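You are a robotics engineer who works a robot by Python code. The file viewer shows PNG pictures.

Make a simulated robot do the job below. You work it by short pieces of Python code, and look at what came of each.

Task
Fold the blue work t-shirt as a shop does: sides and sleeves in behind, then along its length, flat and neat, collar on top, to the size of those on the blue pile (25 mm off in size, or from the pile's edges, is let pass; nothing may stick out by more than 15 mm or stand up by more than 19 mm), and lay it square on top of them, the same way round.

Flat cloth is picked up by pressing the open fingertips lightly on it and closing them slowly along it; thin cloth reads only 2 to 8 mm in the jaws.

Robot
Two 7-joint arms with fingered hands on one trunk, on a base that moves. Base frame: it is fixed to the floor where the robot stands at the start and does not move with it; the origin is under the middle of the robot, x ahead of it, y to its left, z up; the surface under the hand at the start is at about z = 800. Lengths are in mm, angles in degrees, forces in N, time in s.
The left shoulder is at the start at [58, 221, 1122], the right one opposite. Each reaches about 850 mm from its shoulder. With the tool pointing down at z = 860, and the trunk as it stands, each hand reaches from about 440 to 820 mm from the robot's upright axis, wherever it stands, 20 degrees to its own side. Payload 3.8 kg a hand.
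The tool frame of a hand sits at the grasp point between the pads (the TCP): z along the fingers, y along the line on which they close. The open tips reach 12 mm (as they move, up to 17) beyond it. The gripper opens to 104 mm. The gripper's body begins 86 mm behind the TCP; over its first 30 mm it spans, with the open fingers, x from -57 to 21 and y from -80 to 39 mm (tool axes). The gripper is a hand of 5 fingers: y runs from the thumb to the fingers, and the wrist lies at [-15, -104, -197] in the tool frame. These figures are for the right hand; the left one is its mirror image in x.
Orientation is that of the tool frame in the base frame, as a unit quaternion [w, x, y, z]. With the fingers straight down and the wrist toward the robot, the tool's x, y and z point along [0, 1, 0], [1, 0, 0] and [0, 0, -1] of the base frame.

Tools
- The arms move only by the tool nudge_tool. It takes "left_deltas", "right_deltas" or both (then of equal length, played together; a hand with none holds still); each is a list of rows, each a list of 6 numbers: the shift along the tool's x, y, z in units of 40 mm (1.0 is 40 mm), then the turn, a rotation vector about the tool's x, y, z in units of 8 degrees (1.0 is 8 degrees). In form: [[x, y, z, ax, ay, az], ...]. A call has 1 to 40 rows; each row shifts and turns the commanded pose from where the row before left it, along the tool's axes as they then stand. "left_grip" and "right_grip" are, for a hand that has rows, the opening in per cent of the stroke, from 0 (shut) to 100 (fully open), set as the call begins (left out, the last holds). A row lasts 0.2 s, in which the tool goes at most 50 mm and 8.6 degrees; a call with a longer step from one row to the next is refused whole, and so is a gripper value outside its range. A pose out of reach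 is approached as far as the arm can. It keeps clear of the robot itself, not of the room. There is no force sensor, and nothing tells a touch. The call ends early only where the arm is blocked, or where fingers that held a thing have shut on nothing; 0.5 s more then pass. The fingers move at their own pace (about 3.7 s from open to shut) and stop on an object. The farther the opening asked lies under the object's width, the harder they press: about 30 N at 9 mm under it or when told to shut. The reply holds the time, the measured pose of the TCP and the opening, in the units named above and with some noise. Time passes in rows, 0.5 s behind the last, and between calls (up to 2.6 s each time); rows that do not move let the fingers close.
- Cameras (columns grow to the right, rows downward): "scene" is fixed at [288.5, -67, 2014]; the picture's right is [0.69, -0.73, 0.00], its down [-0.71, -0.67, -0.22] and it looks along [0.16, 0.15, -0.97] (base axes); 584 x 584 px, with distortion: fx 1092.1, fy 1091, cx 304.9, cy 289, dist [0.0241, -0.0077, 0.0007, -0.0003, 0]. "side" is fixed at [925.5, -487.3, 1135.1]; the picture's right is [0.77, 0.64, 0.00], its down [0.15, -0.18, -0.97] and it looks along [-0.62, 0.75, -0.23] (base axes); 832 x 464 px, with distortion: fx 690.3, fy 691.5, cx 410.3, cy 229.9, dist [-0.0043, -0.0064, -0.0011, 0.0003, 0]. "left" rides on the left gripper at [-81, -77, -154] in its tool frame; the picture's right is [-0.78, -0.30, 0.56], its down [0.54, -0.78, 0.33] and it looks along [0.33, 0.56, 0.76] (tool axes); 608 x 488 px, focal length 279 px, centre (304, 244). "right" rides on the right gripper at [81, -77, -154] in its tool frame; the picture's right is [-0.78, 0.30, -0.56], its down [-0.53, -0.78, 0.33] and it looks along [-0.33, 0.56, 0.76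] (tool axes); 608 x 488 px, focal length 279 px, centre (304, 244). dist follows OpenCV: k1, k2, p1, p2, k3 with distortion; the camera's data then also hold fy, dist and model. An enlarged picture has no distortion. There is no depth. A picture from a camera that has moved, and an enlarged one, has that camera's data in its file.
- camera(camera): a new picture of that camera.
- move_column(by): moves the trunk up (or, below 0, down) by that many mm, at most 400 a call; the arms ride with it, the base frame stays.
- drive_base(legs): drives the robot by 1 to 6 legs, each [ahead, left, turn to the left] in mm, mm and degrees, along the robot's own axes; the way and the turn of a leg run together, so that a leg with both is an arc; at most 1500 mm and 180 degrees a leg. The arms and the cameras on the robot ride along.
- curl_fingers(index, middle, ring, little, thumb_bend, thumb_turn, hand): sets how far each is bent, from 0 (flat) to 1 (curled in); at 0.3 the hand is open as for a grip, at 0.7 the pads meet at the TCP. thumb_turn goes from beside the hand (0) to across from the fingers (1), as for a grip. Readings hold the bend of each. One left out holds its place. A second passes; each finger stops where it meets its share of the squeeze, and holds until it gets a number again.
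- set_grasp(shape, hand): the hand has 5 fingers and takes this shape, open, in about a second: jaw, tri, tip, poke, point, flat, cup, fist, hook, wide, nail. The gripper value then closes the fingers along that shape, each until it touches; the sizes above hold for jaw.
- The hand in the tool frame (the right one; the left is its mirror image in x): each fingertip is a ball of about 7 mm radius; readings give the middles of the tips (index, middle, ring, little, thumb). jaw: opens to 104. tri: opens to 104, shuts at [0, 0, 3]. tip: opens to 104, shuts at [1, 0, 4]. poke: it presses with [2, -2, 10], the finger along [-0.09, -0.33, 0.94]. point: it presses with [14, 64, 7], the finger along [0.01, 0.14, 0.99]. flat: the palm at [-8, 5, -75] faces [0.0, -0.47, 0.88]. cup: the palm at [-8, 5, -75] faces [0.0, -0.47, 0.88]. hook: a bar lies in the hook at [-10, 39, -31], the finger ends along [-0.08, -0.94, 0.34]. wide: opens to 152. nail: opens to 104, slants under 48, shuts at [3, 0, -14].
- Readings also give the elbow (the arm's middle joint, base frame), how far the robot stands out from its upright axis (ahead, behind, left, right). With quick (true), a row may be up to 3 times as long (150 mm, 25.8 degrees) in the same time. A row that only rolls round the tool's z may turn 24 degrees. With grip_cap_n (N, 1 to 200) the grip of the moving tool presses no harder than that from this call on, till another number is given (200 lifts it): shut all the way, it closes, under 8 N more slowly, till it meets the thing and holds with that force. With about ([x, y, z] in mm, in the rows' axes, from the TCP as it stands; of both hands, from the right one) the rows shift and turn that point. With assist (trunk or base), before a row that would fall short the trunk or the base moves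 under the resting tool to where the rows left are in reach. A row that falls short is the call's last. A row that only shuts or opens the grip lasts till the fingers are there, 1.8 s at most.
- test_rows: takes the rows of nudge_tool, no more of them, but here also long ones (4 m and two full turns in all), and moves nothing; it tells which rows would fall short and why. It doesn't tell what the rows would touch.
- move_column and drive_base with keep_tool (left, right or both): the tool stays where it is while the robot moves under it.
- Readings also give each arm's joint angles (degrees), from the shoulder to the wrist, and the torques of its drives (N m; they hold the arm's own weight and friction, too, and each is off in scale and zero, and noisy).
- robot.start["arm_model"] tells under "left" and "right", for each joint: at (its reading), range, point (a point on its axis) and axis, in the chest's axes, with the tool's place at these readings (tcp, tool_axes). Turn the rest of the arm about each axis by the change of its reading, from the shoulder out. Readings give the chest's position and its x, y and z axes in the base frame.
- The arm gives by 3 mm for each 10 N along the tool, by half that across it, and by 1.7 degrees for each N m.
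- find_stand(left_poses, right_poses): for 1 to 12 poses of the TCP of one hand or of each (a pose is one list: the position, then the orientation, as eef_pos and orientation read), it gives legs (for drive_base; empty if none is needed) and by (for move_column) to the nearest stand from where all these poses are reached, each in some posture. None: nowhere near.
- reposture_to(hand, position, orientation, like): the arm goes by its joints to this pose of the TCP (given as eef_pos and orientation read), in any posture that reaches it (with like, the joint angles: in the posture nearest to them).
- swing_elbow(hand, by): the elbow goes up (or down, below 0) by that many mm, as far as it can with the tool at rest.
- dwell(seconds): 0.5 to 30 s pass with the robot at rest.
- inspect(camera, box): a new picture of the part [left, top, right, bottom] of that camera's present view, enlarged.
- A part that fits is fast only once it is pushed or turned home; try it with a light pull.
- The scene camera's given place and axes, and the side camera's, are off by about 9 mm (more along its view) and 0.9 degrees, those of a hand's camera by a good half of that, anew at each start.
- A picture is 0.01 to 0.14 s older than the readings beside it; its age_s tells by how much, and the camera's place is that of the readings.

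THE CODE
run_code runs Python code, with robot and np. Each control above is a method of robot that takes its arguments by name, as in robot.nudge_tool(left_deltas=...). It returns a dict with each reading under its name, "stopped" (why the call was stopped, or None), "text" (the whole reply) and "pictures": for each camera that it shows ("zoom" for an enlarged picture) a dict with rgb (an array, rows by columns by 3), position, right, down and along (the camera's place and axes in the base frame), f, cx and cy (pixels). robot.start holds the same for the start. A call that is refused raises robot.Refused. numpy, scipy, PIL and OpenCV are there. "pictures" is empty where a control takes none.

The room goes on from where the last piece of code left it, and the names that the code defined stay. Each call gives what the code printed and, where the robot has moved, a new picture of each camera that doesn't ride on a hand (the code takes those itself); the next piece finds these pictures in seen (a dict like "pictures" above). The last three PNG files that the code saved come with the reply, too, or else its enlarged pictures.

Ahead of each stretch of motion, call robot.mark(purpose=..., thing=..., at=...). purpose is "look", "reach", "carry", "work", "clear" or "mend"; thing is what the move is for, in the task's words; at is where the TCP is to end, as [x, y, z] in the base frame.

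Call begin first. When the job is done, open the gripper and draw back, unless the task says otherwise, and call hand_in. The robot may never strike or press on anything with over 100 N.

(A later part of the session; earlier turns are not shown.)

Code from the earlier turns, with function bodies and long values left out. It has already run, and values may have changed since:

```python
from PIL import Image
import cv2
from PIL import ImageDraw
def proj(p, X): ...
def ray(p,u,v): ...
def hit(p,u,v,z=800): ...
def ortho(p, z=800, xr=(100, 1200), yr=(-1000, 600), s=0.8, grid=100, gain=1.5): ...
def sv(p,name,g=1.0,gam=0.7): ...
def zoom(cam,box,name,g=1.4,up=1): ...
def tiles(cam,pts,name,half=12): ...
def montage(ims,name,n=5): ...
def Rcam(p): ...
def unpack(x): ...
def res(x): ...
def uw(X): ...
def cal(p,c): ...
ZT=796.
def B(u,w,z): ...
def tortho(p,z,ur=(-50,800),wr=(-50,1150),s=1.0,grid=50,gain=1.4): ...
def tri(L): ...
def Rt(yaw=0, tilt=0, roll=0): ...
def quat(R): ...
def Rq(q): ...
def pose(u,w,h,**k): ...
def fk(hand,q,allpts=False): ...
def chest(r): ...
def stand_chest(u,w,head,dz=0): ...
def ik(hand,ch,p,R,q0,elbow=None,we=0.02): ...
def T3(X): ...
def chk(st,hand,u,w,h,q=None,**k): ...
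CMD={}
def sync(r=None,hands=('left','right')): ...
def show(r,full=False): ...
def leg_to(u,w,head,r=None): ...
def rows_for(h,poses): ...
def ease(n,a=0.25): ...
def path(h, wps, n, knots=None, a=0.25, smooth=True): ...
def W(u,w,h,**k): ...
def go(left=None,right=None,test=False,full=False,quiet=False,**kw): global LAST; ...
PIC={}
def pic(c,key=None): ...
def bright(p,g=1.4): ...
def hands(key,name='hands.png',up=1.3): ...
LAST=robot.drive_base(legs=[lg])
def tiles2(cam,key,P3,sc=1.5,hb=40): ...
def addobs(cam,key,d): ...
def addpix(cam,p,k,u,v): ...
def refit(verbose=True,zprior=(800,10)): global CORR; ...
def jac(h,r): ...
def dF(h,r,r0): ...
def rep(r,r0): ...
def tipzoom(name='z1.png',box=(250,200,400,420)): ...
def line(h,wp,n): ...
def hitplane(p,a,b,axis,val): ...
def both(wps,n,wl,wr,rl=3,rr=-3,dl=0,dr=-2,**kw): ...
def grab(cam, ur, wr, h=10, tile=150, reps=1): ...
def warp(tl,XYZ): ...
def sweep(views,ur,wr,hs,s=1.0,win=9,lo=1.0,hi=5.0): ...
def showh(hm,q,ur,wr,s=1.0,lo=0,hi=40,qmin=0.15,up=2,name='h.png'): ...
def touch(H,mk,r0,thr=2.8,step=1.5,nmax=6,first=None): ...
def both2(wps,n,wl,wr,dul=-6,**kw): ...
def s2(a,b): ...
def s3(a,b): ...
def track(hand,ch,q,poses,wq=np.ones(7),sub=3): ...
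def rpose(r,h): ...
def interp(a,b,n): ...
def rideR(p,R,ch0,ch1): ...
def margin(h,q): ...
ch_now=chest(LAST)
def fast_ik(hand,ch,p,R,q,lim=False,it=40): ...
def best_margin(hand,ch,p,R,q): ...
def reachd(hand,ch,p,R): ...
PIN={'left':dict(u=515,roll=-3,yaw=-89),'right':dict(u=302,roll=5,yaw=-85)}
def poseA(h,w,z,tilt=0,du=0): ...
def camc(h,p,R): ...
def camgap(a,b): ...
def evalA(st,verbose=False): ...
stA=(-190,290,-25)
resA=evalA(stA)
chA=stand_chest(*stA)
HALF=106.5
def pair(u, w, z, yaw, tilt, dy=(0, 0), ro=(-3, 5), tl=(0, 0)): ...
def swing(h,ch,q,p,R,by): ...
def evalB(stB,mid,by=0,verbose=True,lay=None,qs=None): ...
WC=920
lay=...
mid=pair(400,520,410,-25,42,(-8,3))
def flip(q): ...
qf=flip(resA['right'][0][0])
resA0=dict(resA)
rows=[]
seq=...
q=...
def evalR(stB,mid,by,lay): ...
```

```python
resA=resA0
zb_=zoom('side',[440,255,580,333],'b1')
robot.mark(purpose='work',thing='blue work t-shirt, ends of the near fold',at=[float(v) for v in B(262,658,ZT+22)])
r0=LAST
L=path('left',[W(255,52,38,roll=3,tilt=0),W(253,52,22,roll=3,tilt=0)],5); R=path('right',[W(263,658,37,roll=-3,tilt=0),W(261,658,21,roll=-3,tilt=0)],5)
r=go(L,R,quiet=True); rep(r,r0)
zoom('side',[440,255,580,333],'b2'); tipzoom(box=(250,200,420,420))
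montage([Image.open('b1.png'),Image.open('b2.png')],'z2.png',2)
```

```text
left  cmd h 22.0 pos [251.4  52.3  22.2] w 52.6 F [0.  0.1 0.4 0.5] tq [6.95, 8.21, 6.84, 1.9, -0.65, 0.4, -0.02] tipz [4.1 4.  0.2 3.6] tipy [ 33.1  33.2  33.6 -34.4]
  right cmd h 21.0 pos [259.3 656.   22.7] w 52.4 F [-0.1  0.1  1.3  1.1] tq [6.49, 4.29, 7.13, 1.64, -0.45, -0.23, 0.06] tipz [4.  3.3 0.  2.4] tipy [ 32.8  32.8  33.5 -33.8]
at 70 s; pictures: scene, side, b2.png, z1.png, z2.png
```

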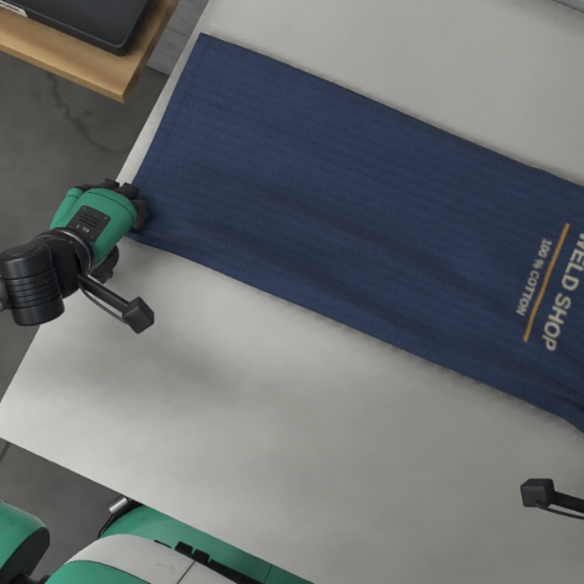

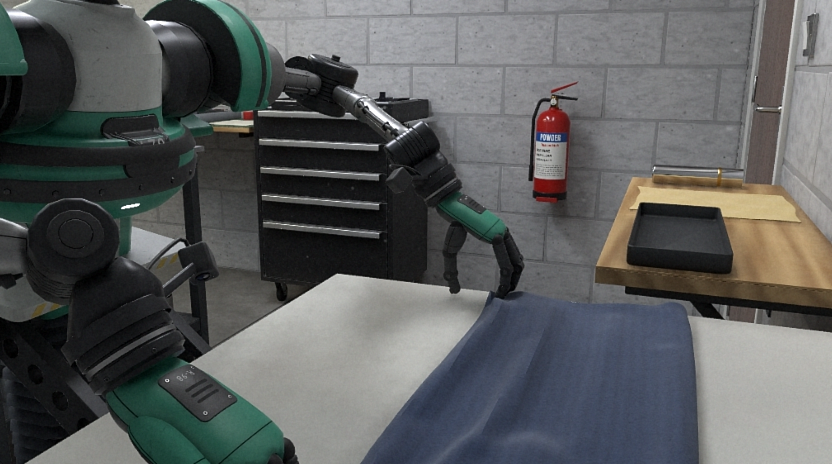

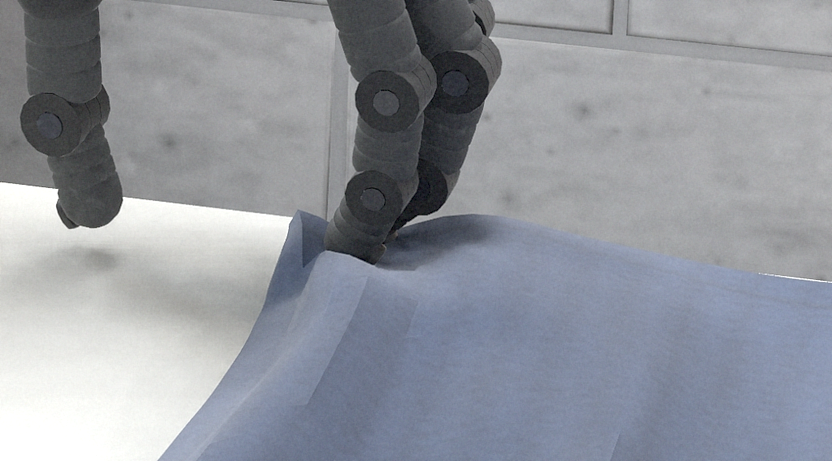

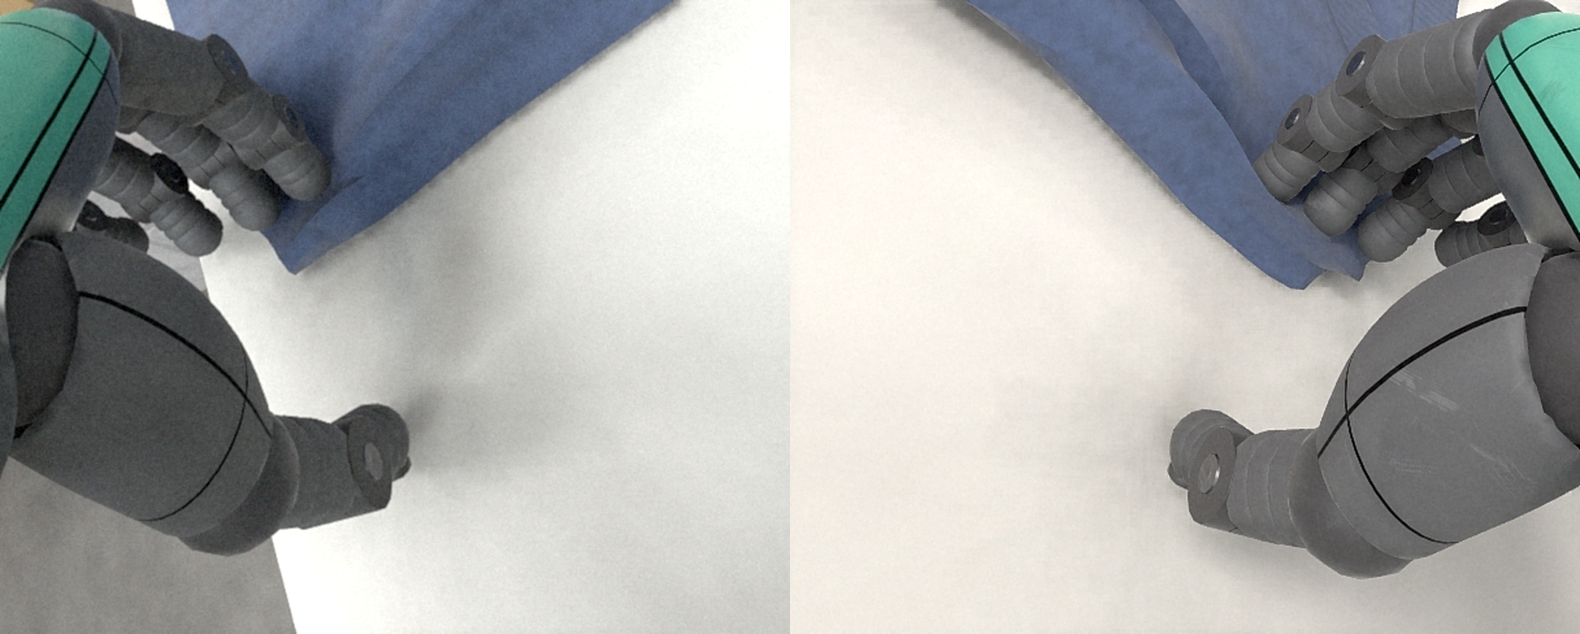

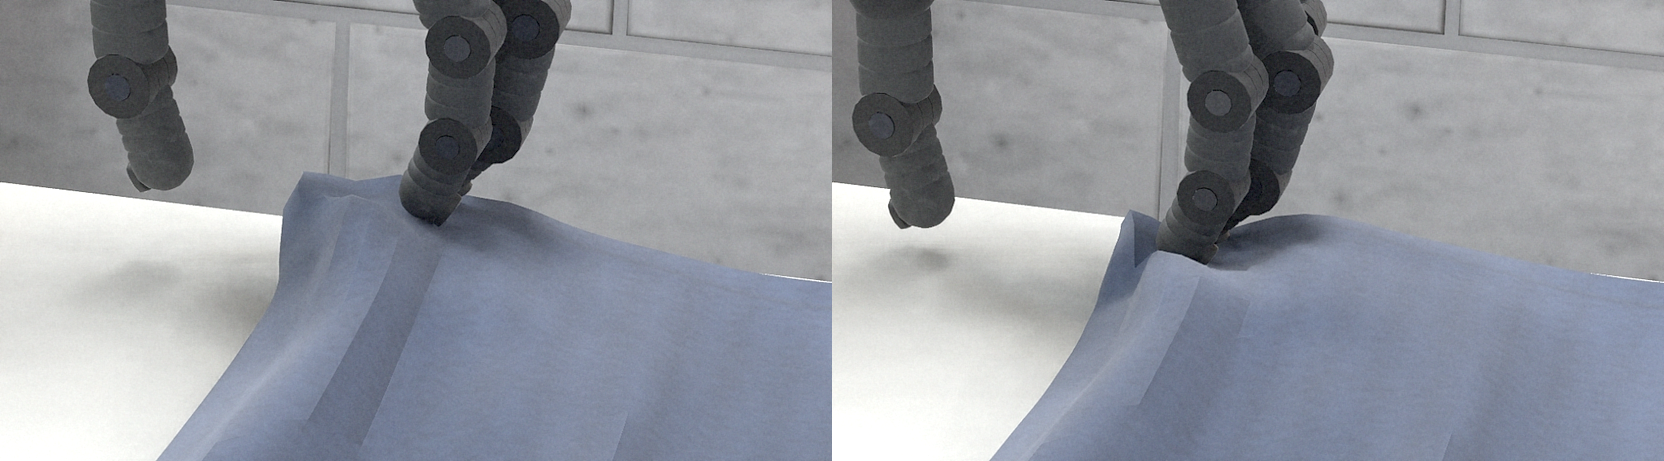

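```python
L=line('left',W(253,52,18.5,roll=3),2); R=line('right',W(261,658,17,roll=-3),2)
r=go(L,R,quiet=True); rep(r,r0)
robot.mark(purpose='reach',thing='blue work t-shirt, middle of both long edges',at=[float(v) for v in B(302,353,ZT+24)])
L=path('left',[W(256,54,70,roll=2),W(310,80,170,yaw=-20)],9,knots=[0,0.28,1]); R=path('right',[W(264,657,75,roll=-2),W(350,630,250,tilt=10)],9,knots=[0,0.28,1])
r=go(L,R,left_grip=66,right_grip=66,full=True)
zoom('side',[440,255,580,333],'b3')
montage([Image.open('b1.png'),Image.open('b3.png')],'z2.png',2)
hands('u'); pic('scene','u')
montage([tortho(cal(PIC['u','scene'],'scene'),ZT+14,ur=(220,600),wr=(-20,760),s=1.6,grid=25),tortho(cal(PIC['u','right'],'right'),ZT+18,ur=(220,600),wr=(-20,760),s=1.6,grid=25)],'o.png',1)
```

```text
left  cmd h 18.5 pos [251.7  52.3  20.4] w 52.6 F [1.  0.1 2.4 3.6] tq [5.61, 8.44, 5.96, 1.81, -0.37, 0.21, -0.06] tipz [4.1 4.  0.2 3.6] tipy [ 33.1  33.2  33.6 -34.4]
  right cmd h 17.0 pos [259.8 656.   21. ] w 51.8 F [-0.6  0.7  5.6  4.7] tq [4.73, 3.9, 5.11, 1.8, -0.24, -0.16, 0.02] tipz [4.  4.8 0.  2.4] tipy [ 32.8  33.2  33.5 -33.8]
t 73.5 stopped None base [-190.8  349.9] 0.1 chest z 1129.4
left [308.1  80.5 169.6] w=69.9 elbow [ -43. -147.  269.] err [-1.9  0.5 -0.4] rot [0.2 0.3 0. ]
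   q [51.6, 72.7, -29.8, 120.6, 72.9, -73.1, 19.7] tq [10.37, 5.64, 7.63, 0.63, -0.34, 0.71, -0.03] 
   tips [[-6.3, 42.3, 3.8], [11.0, 41.2, 3.8], [27.6, 42.1, 0.1], [42.1, 44.1, -13.0], [0.2, -42.8, 3.0]] bend [0.43, 0.43, 0.44, 0.43, 0.43, 0.99]
right [347.8 628.1 251.4] w=67.8 elbow [-28. 846. 324.] err [-2.2 -1.9  1.4] rot [-0.1  0.2  0.1]
   q [90.0, 75.5, -61.6, 120.4, -115.3, 73.6, -134.6] tq [9.15, 1.5, 8.31, -0.23, -0.57, -0.57, 0.08] 
   tips [[6.3, 40.9, 4.2], [-11.1, 42.8, 4.0], [-28.2, 42.6, 0.2], [-42.5, 41.3, -12.0], [-0.6, -41.6, 3.4]] bend [0.44, 0.43, 0.44, 0.45, 0.45, 0.99]
at 73 s; pictures: scene, side, z2.png, hands.png, o.png
```

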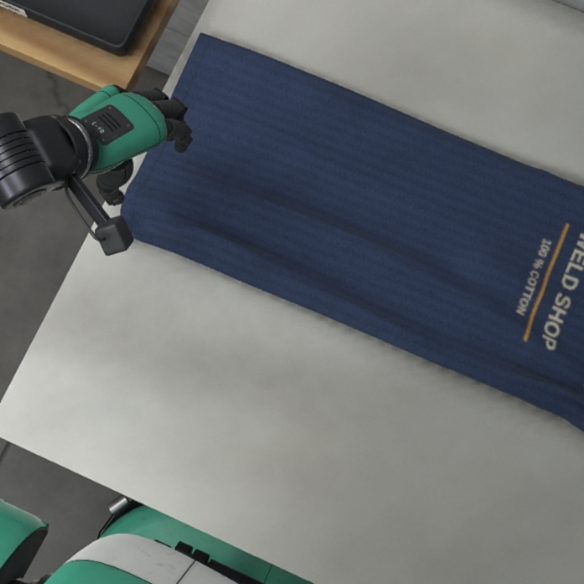

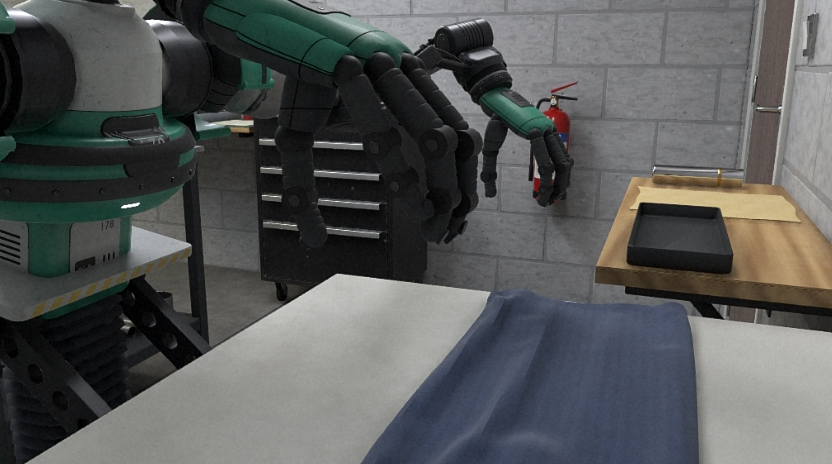

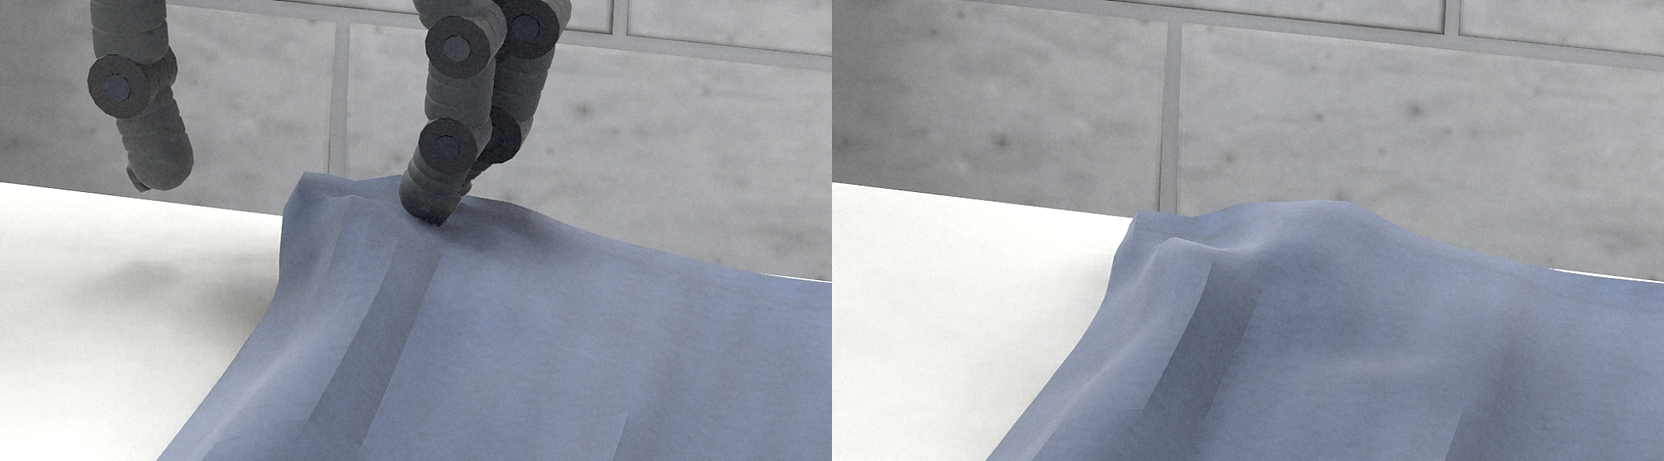

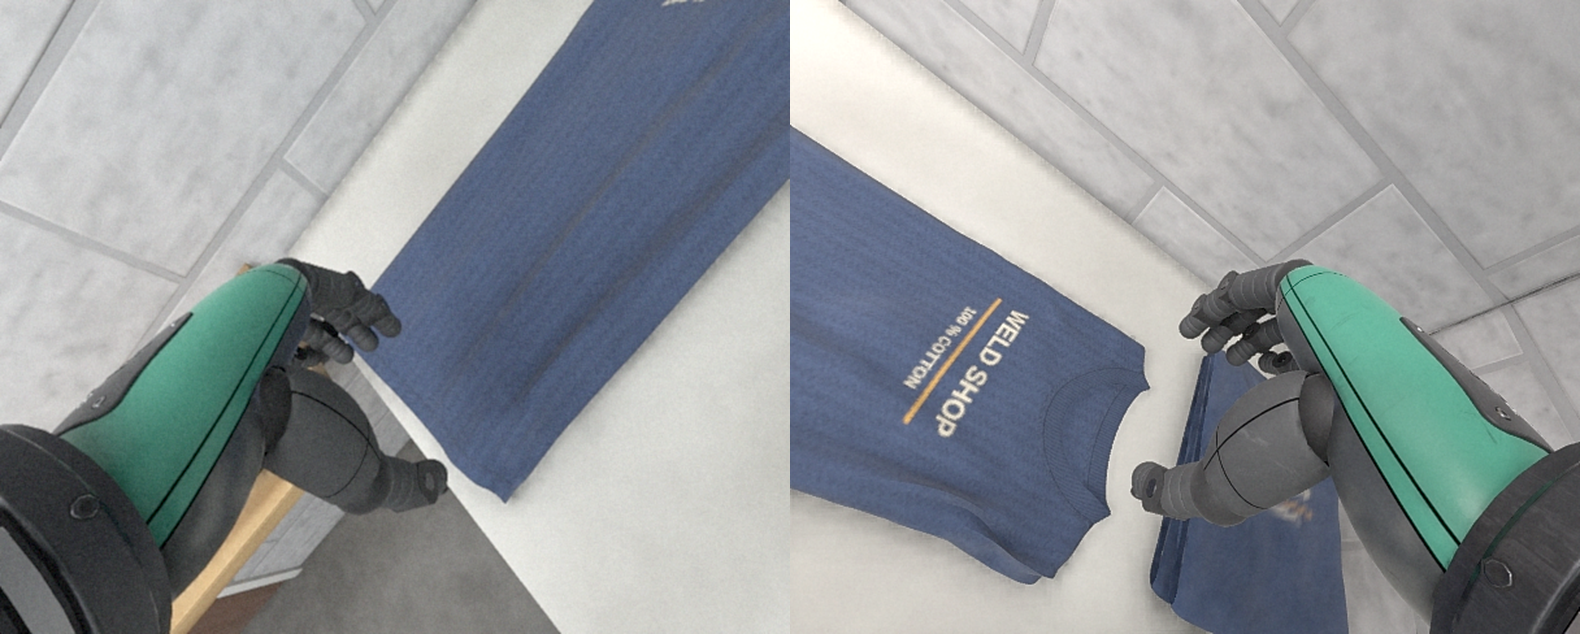

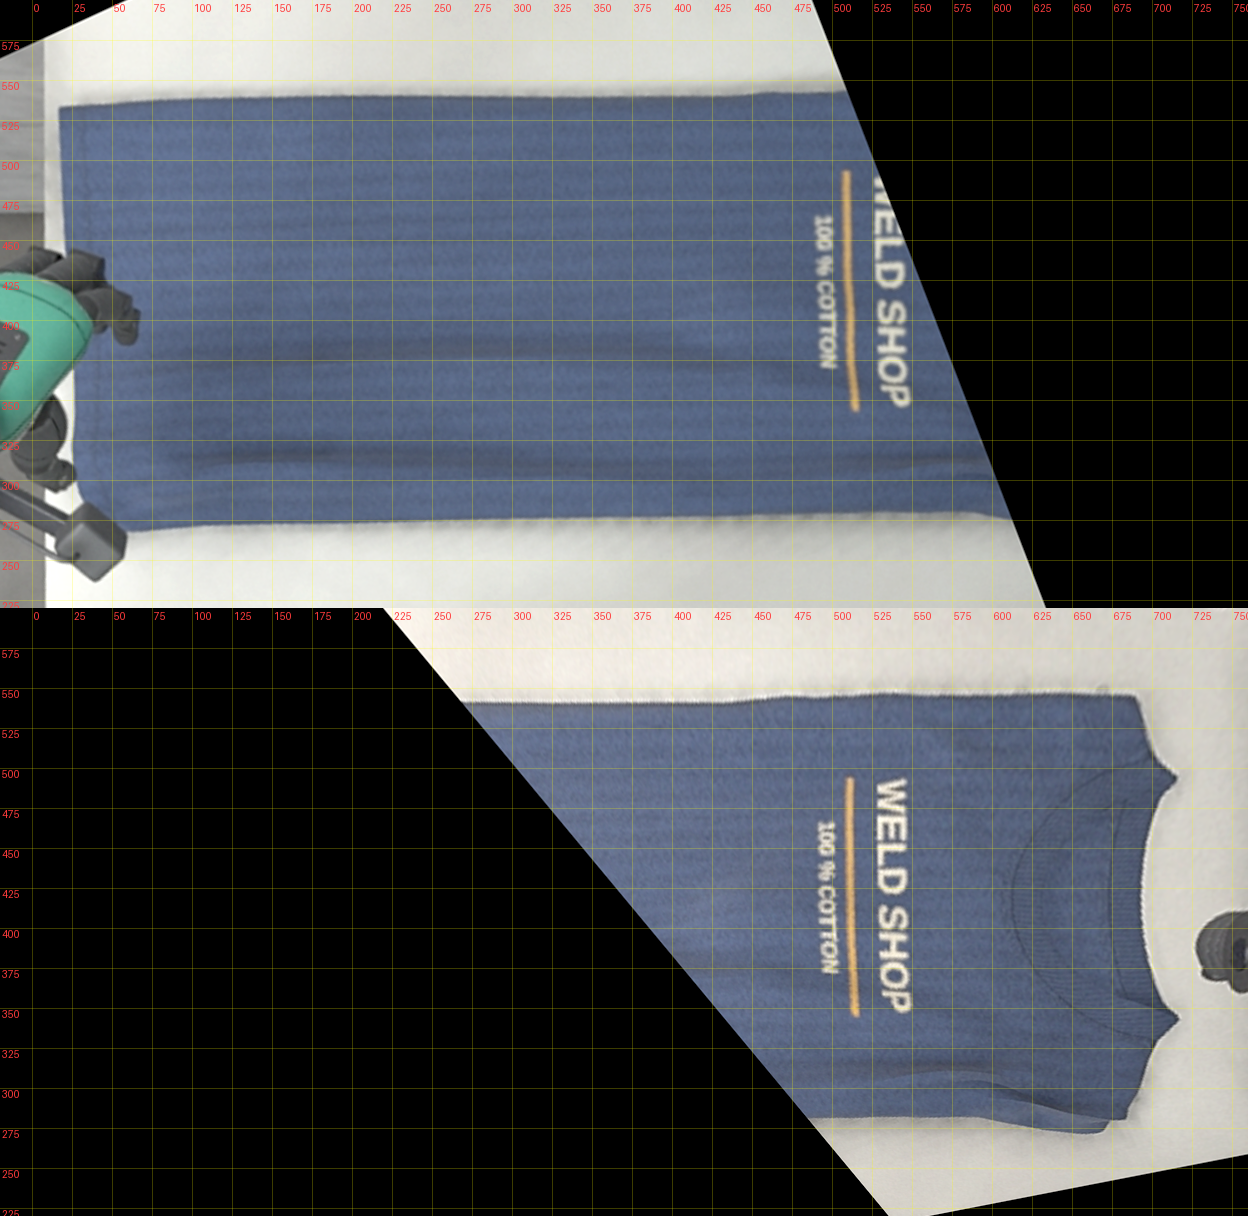

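```python
ur=(240,580); wr=(0,740)
V={'scene':grab('scene',ur,wr,tile=100),'side':grab('side',ur,wr,tile=78),'right':grab('right',ur,(280,740),tile=110),'left':grab('left',ur,(0,560),tile=110)}
def shifted(tl,d):
    out=[]
    for z in tl:
        z2=dict(z); z2['position']=z['position']+d; out.append(z2)
    return out
def align(Va,Vb,ur,wr,hs,s=0.7):
    # find the sideways offset of view b (across the epipolar direction) that matches best
    c=B(np.mean(ur),np.mean(wr),ZT+15); n=np.cross(Va[0]['position']-c,Vb[0]['position']-c); n/=np.linalg.norm(n); best=[]
    for t in np.arange(-5,5.1,1.0):
        hm,q,_=sweep([Va,shifted(Vb,n*t)],ur,wr,hs,s=s); best.append((q.mean(),t))
    t=max(best)[1]; print('offset',t,[round(float(b[0]),2) for b in best]); return shifted(Vb,n*t)
for v in V.values():
    for z in v: warp([z],B(400,300,ZT)[None,None]+np.zeros((2,2,3))); z.setdefault('hp',cv2.GaussianBlur(np.log(z['g']+3),(0,0),1.0))
hs=np.arange(2,50,1.5)
Vs=align(V['scene'],V['side'],(330,520),(100,400),np.arange(4,36,2.))
hm,q,I=sweep([V['scene'],Vs],ur,(0,480),hs,s=0.8,win=7); I1=showh(hm,q,ur,(0,480),s=0.8,up=2,hi=50)
Vr=align(V['scene'],V['right'],(330,520),(400,520),np.arange(4,40,2.))
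hm2,q2,I=sweep([V['scene'],Vr],ur,(260,740),hs,s=0.8,win=7); I2=showh(hm2,q2,ur,(260,740),s=0.8,up=2,hi=50)
montage([I1,I2],'h.png',2)
zoom('right',[60,340,280,470],'z1',1.8,up=2)
```

```text
offset -3.0 [0.52, 0.54, 0.62, 0.62, 0.55, 0.52, 0.48, 0.47, 0.48, 0.48, 0.49]
offset -4.0 [0.6, 0.72, 0.7, 0.57, 0.49, 0.44, 0.39, 0.35, 0.28, 0.21, 0.23]
at 73 s; pictures: h.png, z1.png
```

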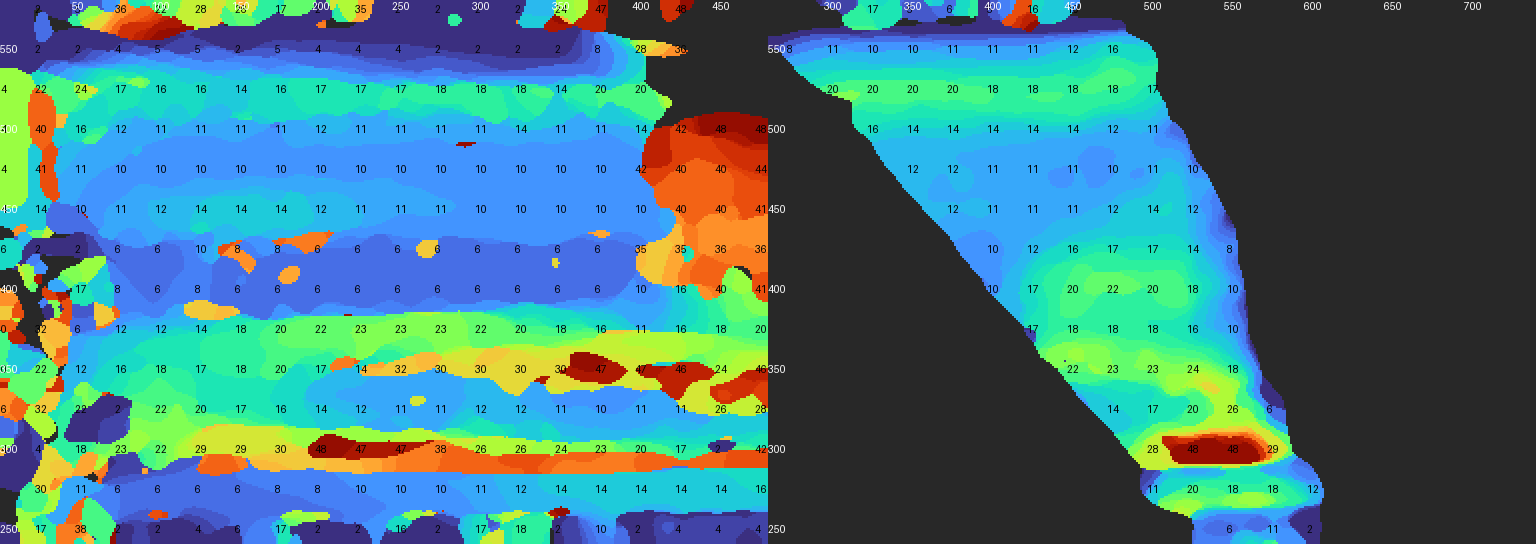

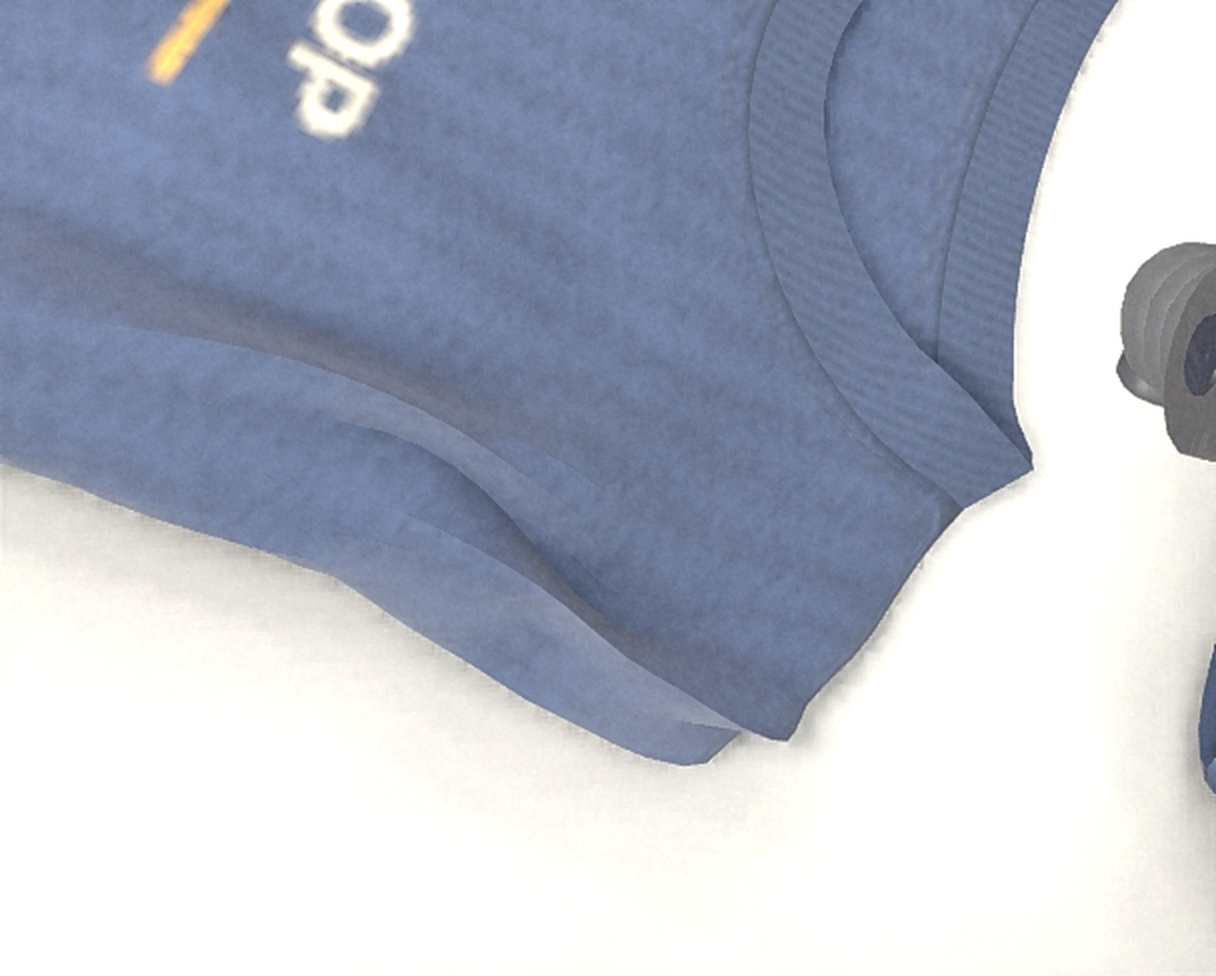

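```python
chN=chest(LAST); qRn=np.array(LAST['right_joint angles']); qLn=np.array(LAST['left_joint angles'])
sR=rideR(*CMD['right'],chN,chA); sL=rideR(*CMD['left'],chN,chA); print('after drive',T3(sL[0]),T3(sR[0]))
def repath(ch,q0,q1,n=12,show=True):
    c,Rc=ch; Ps=[];cam=[];El=[]
    for s in np.linspace(0,1,n+1):
        p,R,ps,_=fk('right',q0+(q1-q0)*s,True); Ps.append(c+Rc@p); cam.append(camc('right',c+Rc@p,Rc@R)); El.append(c+Rc@ps[3])
    Ps=np.array(Ps); d=Ps[-1]-Ps[0]; t=np.clip((Ps-Ps[0])@d/(d@d),0,1); dev=np.linalg.norm(Ps-Ps[0]-t[:,None]*d,axis=1).max()
    if show: print('  dev %.0f'%dev,'path',[T3(p).round().astype(int).tolist() for p in Ps[::2]],'min cam h',min(T3(x)[2] for x in cam))
    return dev
for tgt in [W(302,353,150,yaw=-85,roll=5),W(280,450,200,yaw=-70,tilt=20),W(270,550,250,yaw=-50,tilt=30),W(300,600,280,yaw=-30,tilt=40),W(250,650,300,yaw=-30,tilt=50)]:
    q=track('right',chA,qRn,interp(sR,tgt,15))[-1][0]; qf=flip(q); print(T3(tgt[0]),qf.round(),margin('right',qf).min().round()); repath(chA,qRn,qf)
```

```text
after drive [378.2 259.2 168.8] [180.7 774.1 248.9]
[302. 353. 150.] [ 107.  -19.  -94.   65.   72. -114.  140.] 1.0
  dev 330 path [[179, 772, 250], [287, 566, 338], [361, 506, 464], [451, 518, 454], [488, 479, 332], [430, 405, 208], [302, 353, 150]] min cam h 302.6
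[280. 450. 200.] [ 122.   -7. -106.   88.   72. -114.  130.] 1.0
  dev 302 path [[179, 772, 250], [269, 552, 338], [318, 472, 469], [396, 477, 480], [434, 464, 373], [388, 444, 253], [280, 450, 200]] min cam h 316.9
[270. 550. 250.] [ 113.   22.  -95.  116.   39. -113.  106.] 2.0
  dev 274 path [[179, 772, 250], [252, 570, 331], [269, 488, 465], [311, 514, 518], [356, 544, 453], [346, 546, 336], [270, 550, 250]] min cam h 320.9
[300. 600. 280.] [105.  42. -89. 124.  19. -89.  88.] 20.0
  dev 226 path [[179, 772, 250], [240, 598, 309], [255, 512, 422], [279, 527, 493], [317, 572, 471], [332, 596, 382], [300, 600, 280]] min cam h 306.4
[250. 650. 300.] [ 147.   47. -133.  137.   18.  -79.  114.] 7.0
  dev 219 path [[179, 772, 250], [231, 592, 299], [238, 491, 387], [257, 481, 438], [285, 515, 418], [288, 570, 356], [250, 650, 300]] min cam h 284.2
at 73 s; pictures: none, as the robot has not moved
```

```python
robot.mark(purpose='reach',thing='blue work t-shirt, middle of both long edges',at=[float(v) for v in B(302,352,ZT+24)])
lg=leg_to(-191,292,-25); print(lg)
LAST=robot.drive_base(legs=[lg]); sync(); show(LAST); print(LAST['stands out'])
if not LAST['stopped']:
    chA=chest(LAST); qRn=np.array(LAST['right_joint angles']); sR=CMD['right']
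    for tgt in [W(280,500,230,yaw=-60,tilt=25),W(300,600,280,yaw=-30,tilt=40),W(310,560,340,yaw=-30,tilt=55),W(330,520,400,yaw=-15,tilt=70)]:
        q=track('right',chA,qRn,interp(sR,tgt,15))[-1][0]; qf=flip(q); print(T3(tgt[0]),qf.round()); repath(chA,qRn,qf)
        try:
            r=robot.reposture_to(hand='right',position=[float(v) for v in tgt[0]],orientation=[float(v) for v in quat(tgt[1])],like=[float(v) for v in qf])
            LAST=r; sync(r,('right',)); show(r,True); break
        except robot.Refused as e: print('refused',e)
```

```text
[-12.7377234653755, 56.94111457744683, -25.092103271333805]
t 75.2 stopped None base [-186.7  288.9] -24.8 chest z 1129.5
left [375.6 255.6 169.8] w=69.9 elbow [152. -98. 269.] err [0. 0. 0.] rot [0. 0. 0.]
right [181.6 769.6 250.9] w=67.8 elbow [-251.  809.  324.] err [0. 0. 0.] rot [0. 0. 0.]
[600.0, 370.0, 570.0, 570.0]
[280. 500. 230.] [ 121.    7. -102.  102.   58. -114.  120.]
  dev 285 path [[181, 770, 252], [261, 557, 338], [294, 476, 473], [356, 491, 505], [402, 498, 416], [373, 489, 297], [280, 500, 230]] min cam h 325.8
t 80.4 stopped None base [-186.7  289. ] -24.7 chest z 1128.5
left [375.6 254.6 169.9] w=69.9 elbow [152. -99. 269.] err [ 0.  -1.   0.1] rot [-0.  -0.  -0.1]
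   q [52.0, 72.8, -29.8, 120.3, 73.6, -73.3, 19.6] tq [9.92, 6.5, 7.73, 0.97, -0.26, 0.75, -0.07] 
   tips [[-6.3, 42.3, 3.8], [11.0, 41.2, 3.8], [27.6, 42.1, 0.1], [42.1, 44.1, -13.0], [0.2, -42.8, 3.0]] bend [0.43, 0.43, 0.44, 0.43, 0.43, 0.99]
right [280.3 499.8 230. ] w=67.6 elbow [ 15. 625. 455.] err [0. 0. 0.] rot [0. 0. 0.]
   q [127.6, 5.1, -107.1, 101.9, 64.7, -108.7, 123.6] tq [12.62, 1.94, 6.78, -3.21, -0.68, -0.43, 0.0] 
   tips [[6.3, 40.9, 4.2], [-11.1, 42.8, 4.0], [-28.2, 42.6, 0.2], [-42.5, 41.3, -12.0], [-0.6, -41.6, 3.4]] bend [0.44, 0.44, 0.44, 0.45, 0.45, 0.99]
at 80 s; pictures: scene, side
```

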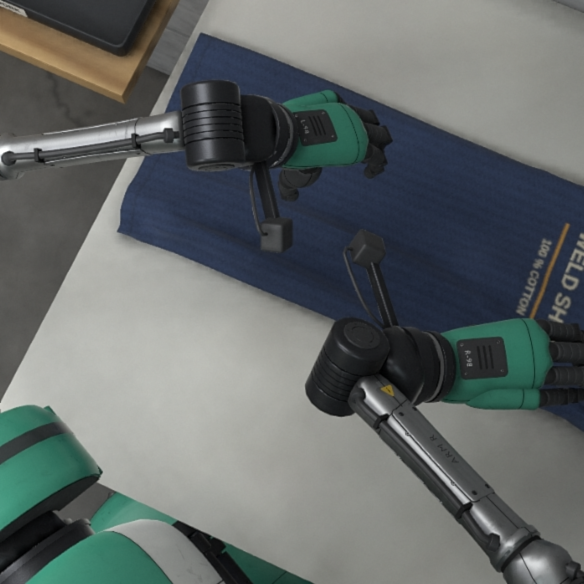

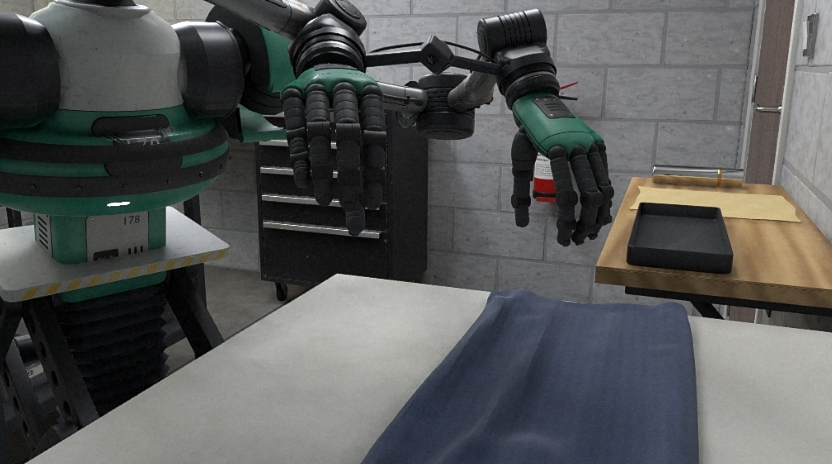

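```python
PIN={'left':dict(u=515,roll=-2,yaw=-89),'right':dict(u=301,roll=4,yaw=-85)}
WM={'left':350,'right':354}
L=path('left',[W(490,315,125,yaw=-80,roll=-2),poseA('left',WM['left'],55)],11,knots=[0,0.6,1]); R=path('right',[W(292,410,140,yaw=-76,tilt=8,roll=3),poseA('right',WM['right'],55)],11,knots=[0,0.6,1])
print('cam gap',[round(camgap(a,b)) for a,b in zip(L,R)])
def simul(L,R,ch=None):
    ch=ch or chest(LAST); out={}
    for h,P_ in (('left',L),('right',R)):
        if P_ is None: continue
        o=track(h,ch,LAST[h+'_joint angles'],P_); out[h]=o
        print(h,'max err %.1f'%max(x[1] for x in o),'min margin %.0f'%min(margin(h,x[0]).min() for x in o),'end q',o[-1][0].round(),'elbow',o[-1][2].round(),'max elbow w %.0f'%max(x[2][1] for x in o))
    return out
simul(L,R); t=go(L,R,test=True)
if t['text'].startswith('every row'):
    r=go(L,R,full=True); hands('v')
```

```text
cam gap [74, 65, 58, 58, 61, 67, 68, 67, 67, 66, 66]
left max err 0.2 min margin 26 end q [ 75.  29. -42.  45.  83. -79. -61.] elbow [237. 107. 233.] max elbow w 107
right max err 0.2 min margin 2 end q [ 101.  -21. -106.   63.   74. -104.  144.] elbow [ 67. 507. 324.] max elbow w 621
every row is in reach
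left fingertips at the last pose, as now bent (base frame): [[743.0, 72.0, 848.0], [759.0, 78.0, 847.0], [775.0, 84.0, 851.0], [790.0, 87.0, 863.0], [720.0, 153.0, 848.0]]
right fingertips at the last pose, as now bent (base frame): [[556.0, 5.0, 848.0], [541.0, -3.0, 846.0], [525.0, -10.0, 849.0], [511.0, -15.0, 860.0], [517.0, 78.0, 848.0]]
t 82.9 stopped None base [-186.7  289. ] -24.7 chest z 1129.7
left [514.6 349.   54.6] w=69.9 elbow [235. 107. 233.] err [-0.4 -1.  -0.4] rot [ 0.2 -0.1 -0.1]
   q [74.2, 28.7, -41.4, 45.0, 82.0, -79.7, -60.6] tq [17.4, 2.68, 4.85, 4.96, 0.56, 0.46, -0.05] 
   tips [[-6.3, 42.3, 3.8], [11.0, 41.2, 3.8], [27.6, 42.1, 0.1], [42.1, 44.1, -13.0], [0.2, -42.8, 3.0]] bend [0.43, 0.43, 0.44, 0.43, 0.43, 0.99]
right [300.2 354.1  55.5] w=67.6 elbow [ 65. 513. 295.] err [-0.8  0.1  0.5] rot [ 0.1 -0.2 -0.1]
   q [93.5, -19.5, -97.4, 62.5, 61.8, -109.9, 141.3] tq [13.51, -0.71, 6.33, 0.64, -0.51, -0.37, 0.07] 
   tips [[6.3, 40.9, 4.2], [-11.1, 42.8, 4.0], [-28.2, 42.6, 0.2], [-42.5, 41.3, -12.0], [-0.6, -41.6, 3.4]] bend [0.44, 0.44, 0.44, 0.45, 0.45, 0.99]
at 83 s; pictures: scene, side, hands.png
```

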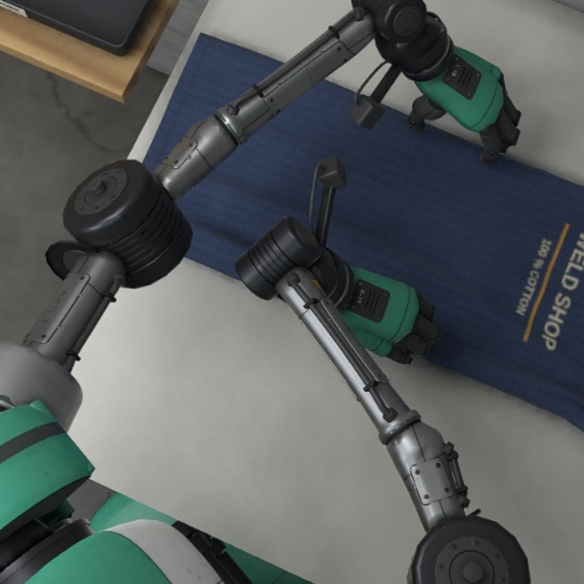

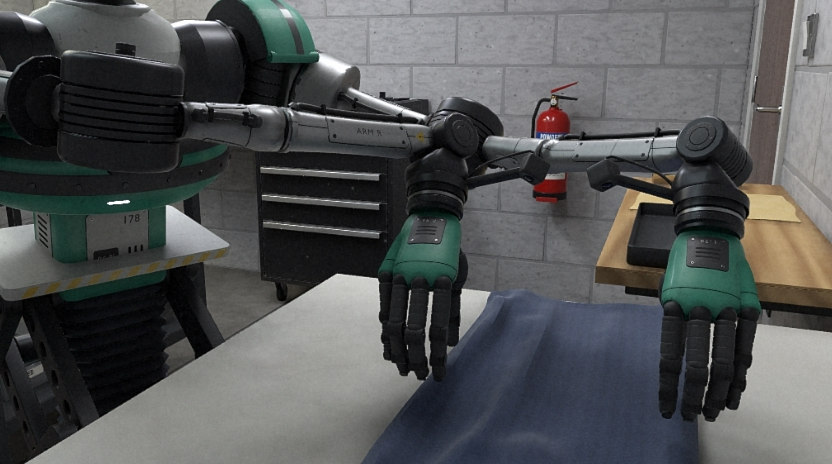

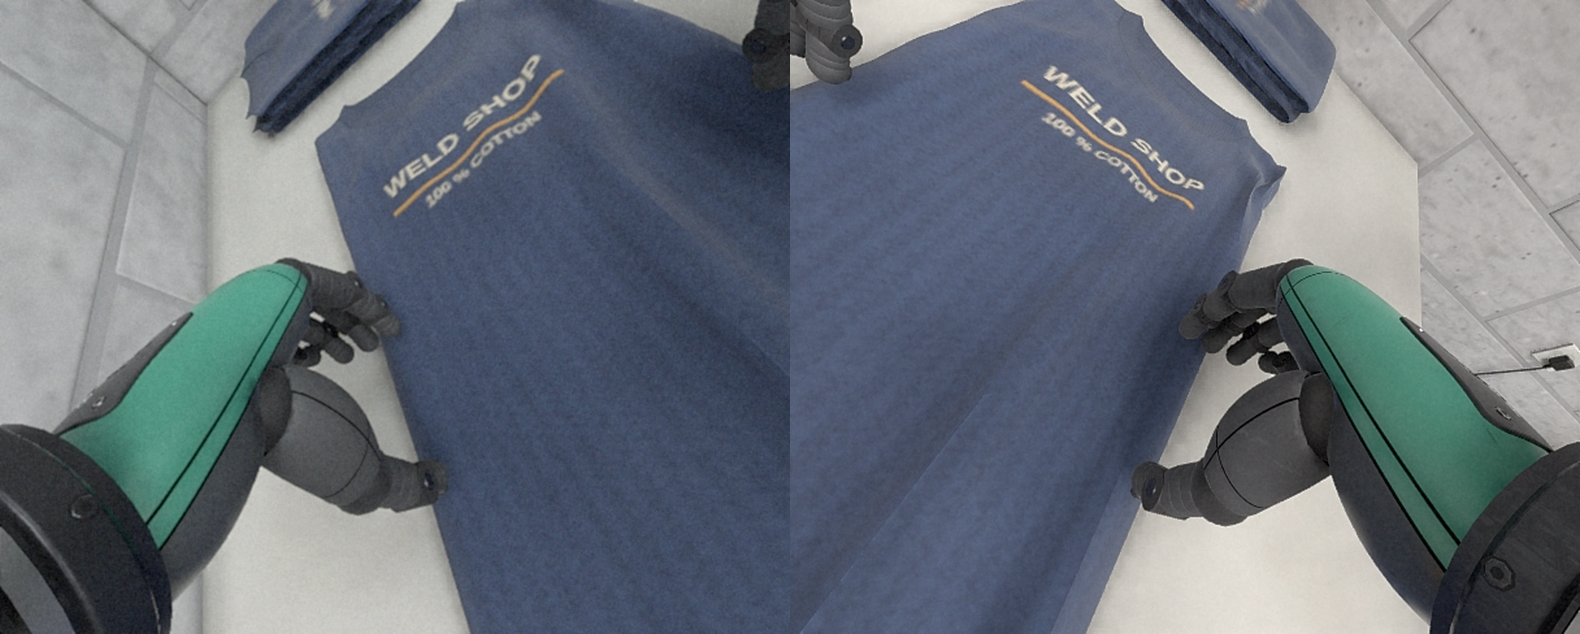

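```python
pr=cal(PIC['v','right'],'right')
for nm,(a,b) in {'socket':((1557-790)/1.3,360/1.3),'cable':((1478-790)/1.3,374/1.3),'table corner':((1418-790)/1.3,165/1.3)}.items(): print(nm,hitplane(pr,a,b,'w',1100))
zoom('right',[480,220,608,340],'z1',1.3,1.3)
def marktips(cam,box,name,up=1.4,g=1.6):
    z=zoom(cam,box,name,g,up); I=Image.open(name+'.png'); D=ImageDraw.Draw(I); zc_=cal(z,cam)
    for h in ('left','right'):
        p,R=rpose(LAST,h)
        for t in LAST[h+'_fingertips']:
            uv,d=proj(zc_,p+R@np.array(t)); r_=7*zc_['f']/d*up; x,y=uv*up
            if d>0: D.ellipse([x-r_,y-r_,x+r_,y+r_],outline=(255,0,0))
    I.save(name+'.png')
marktips('side',[370,300,770,450],'z2',1.8); marktips('scene',[390,100,540,180],'z3',1.4)
```

```text
socket [-666.4 1100.   -66.2]
cable [-658.  1100.  -241.1]
table corner [   9.2 1100.    -8. ]
at 83 s; pictures: z1.png, z2.png, z3.png
```

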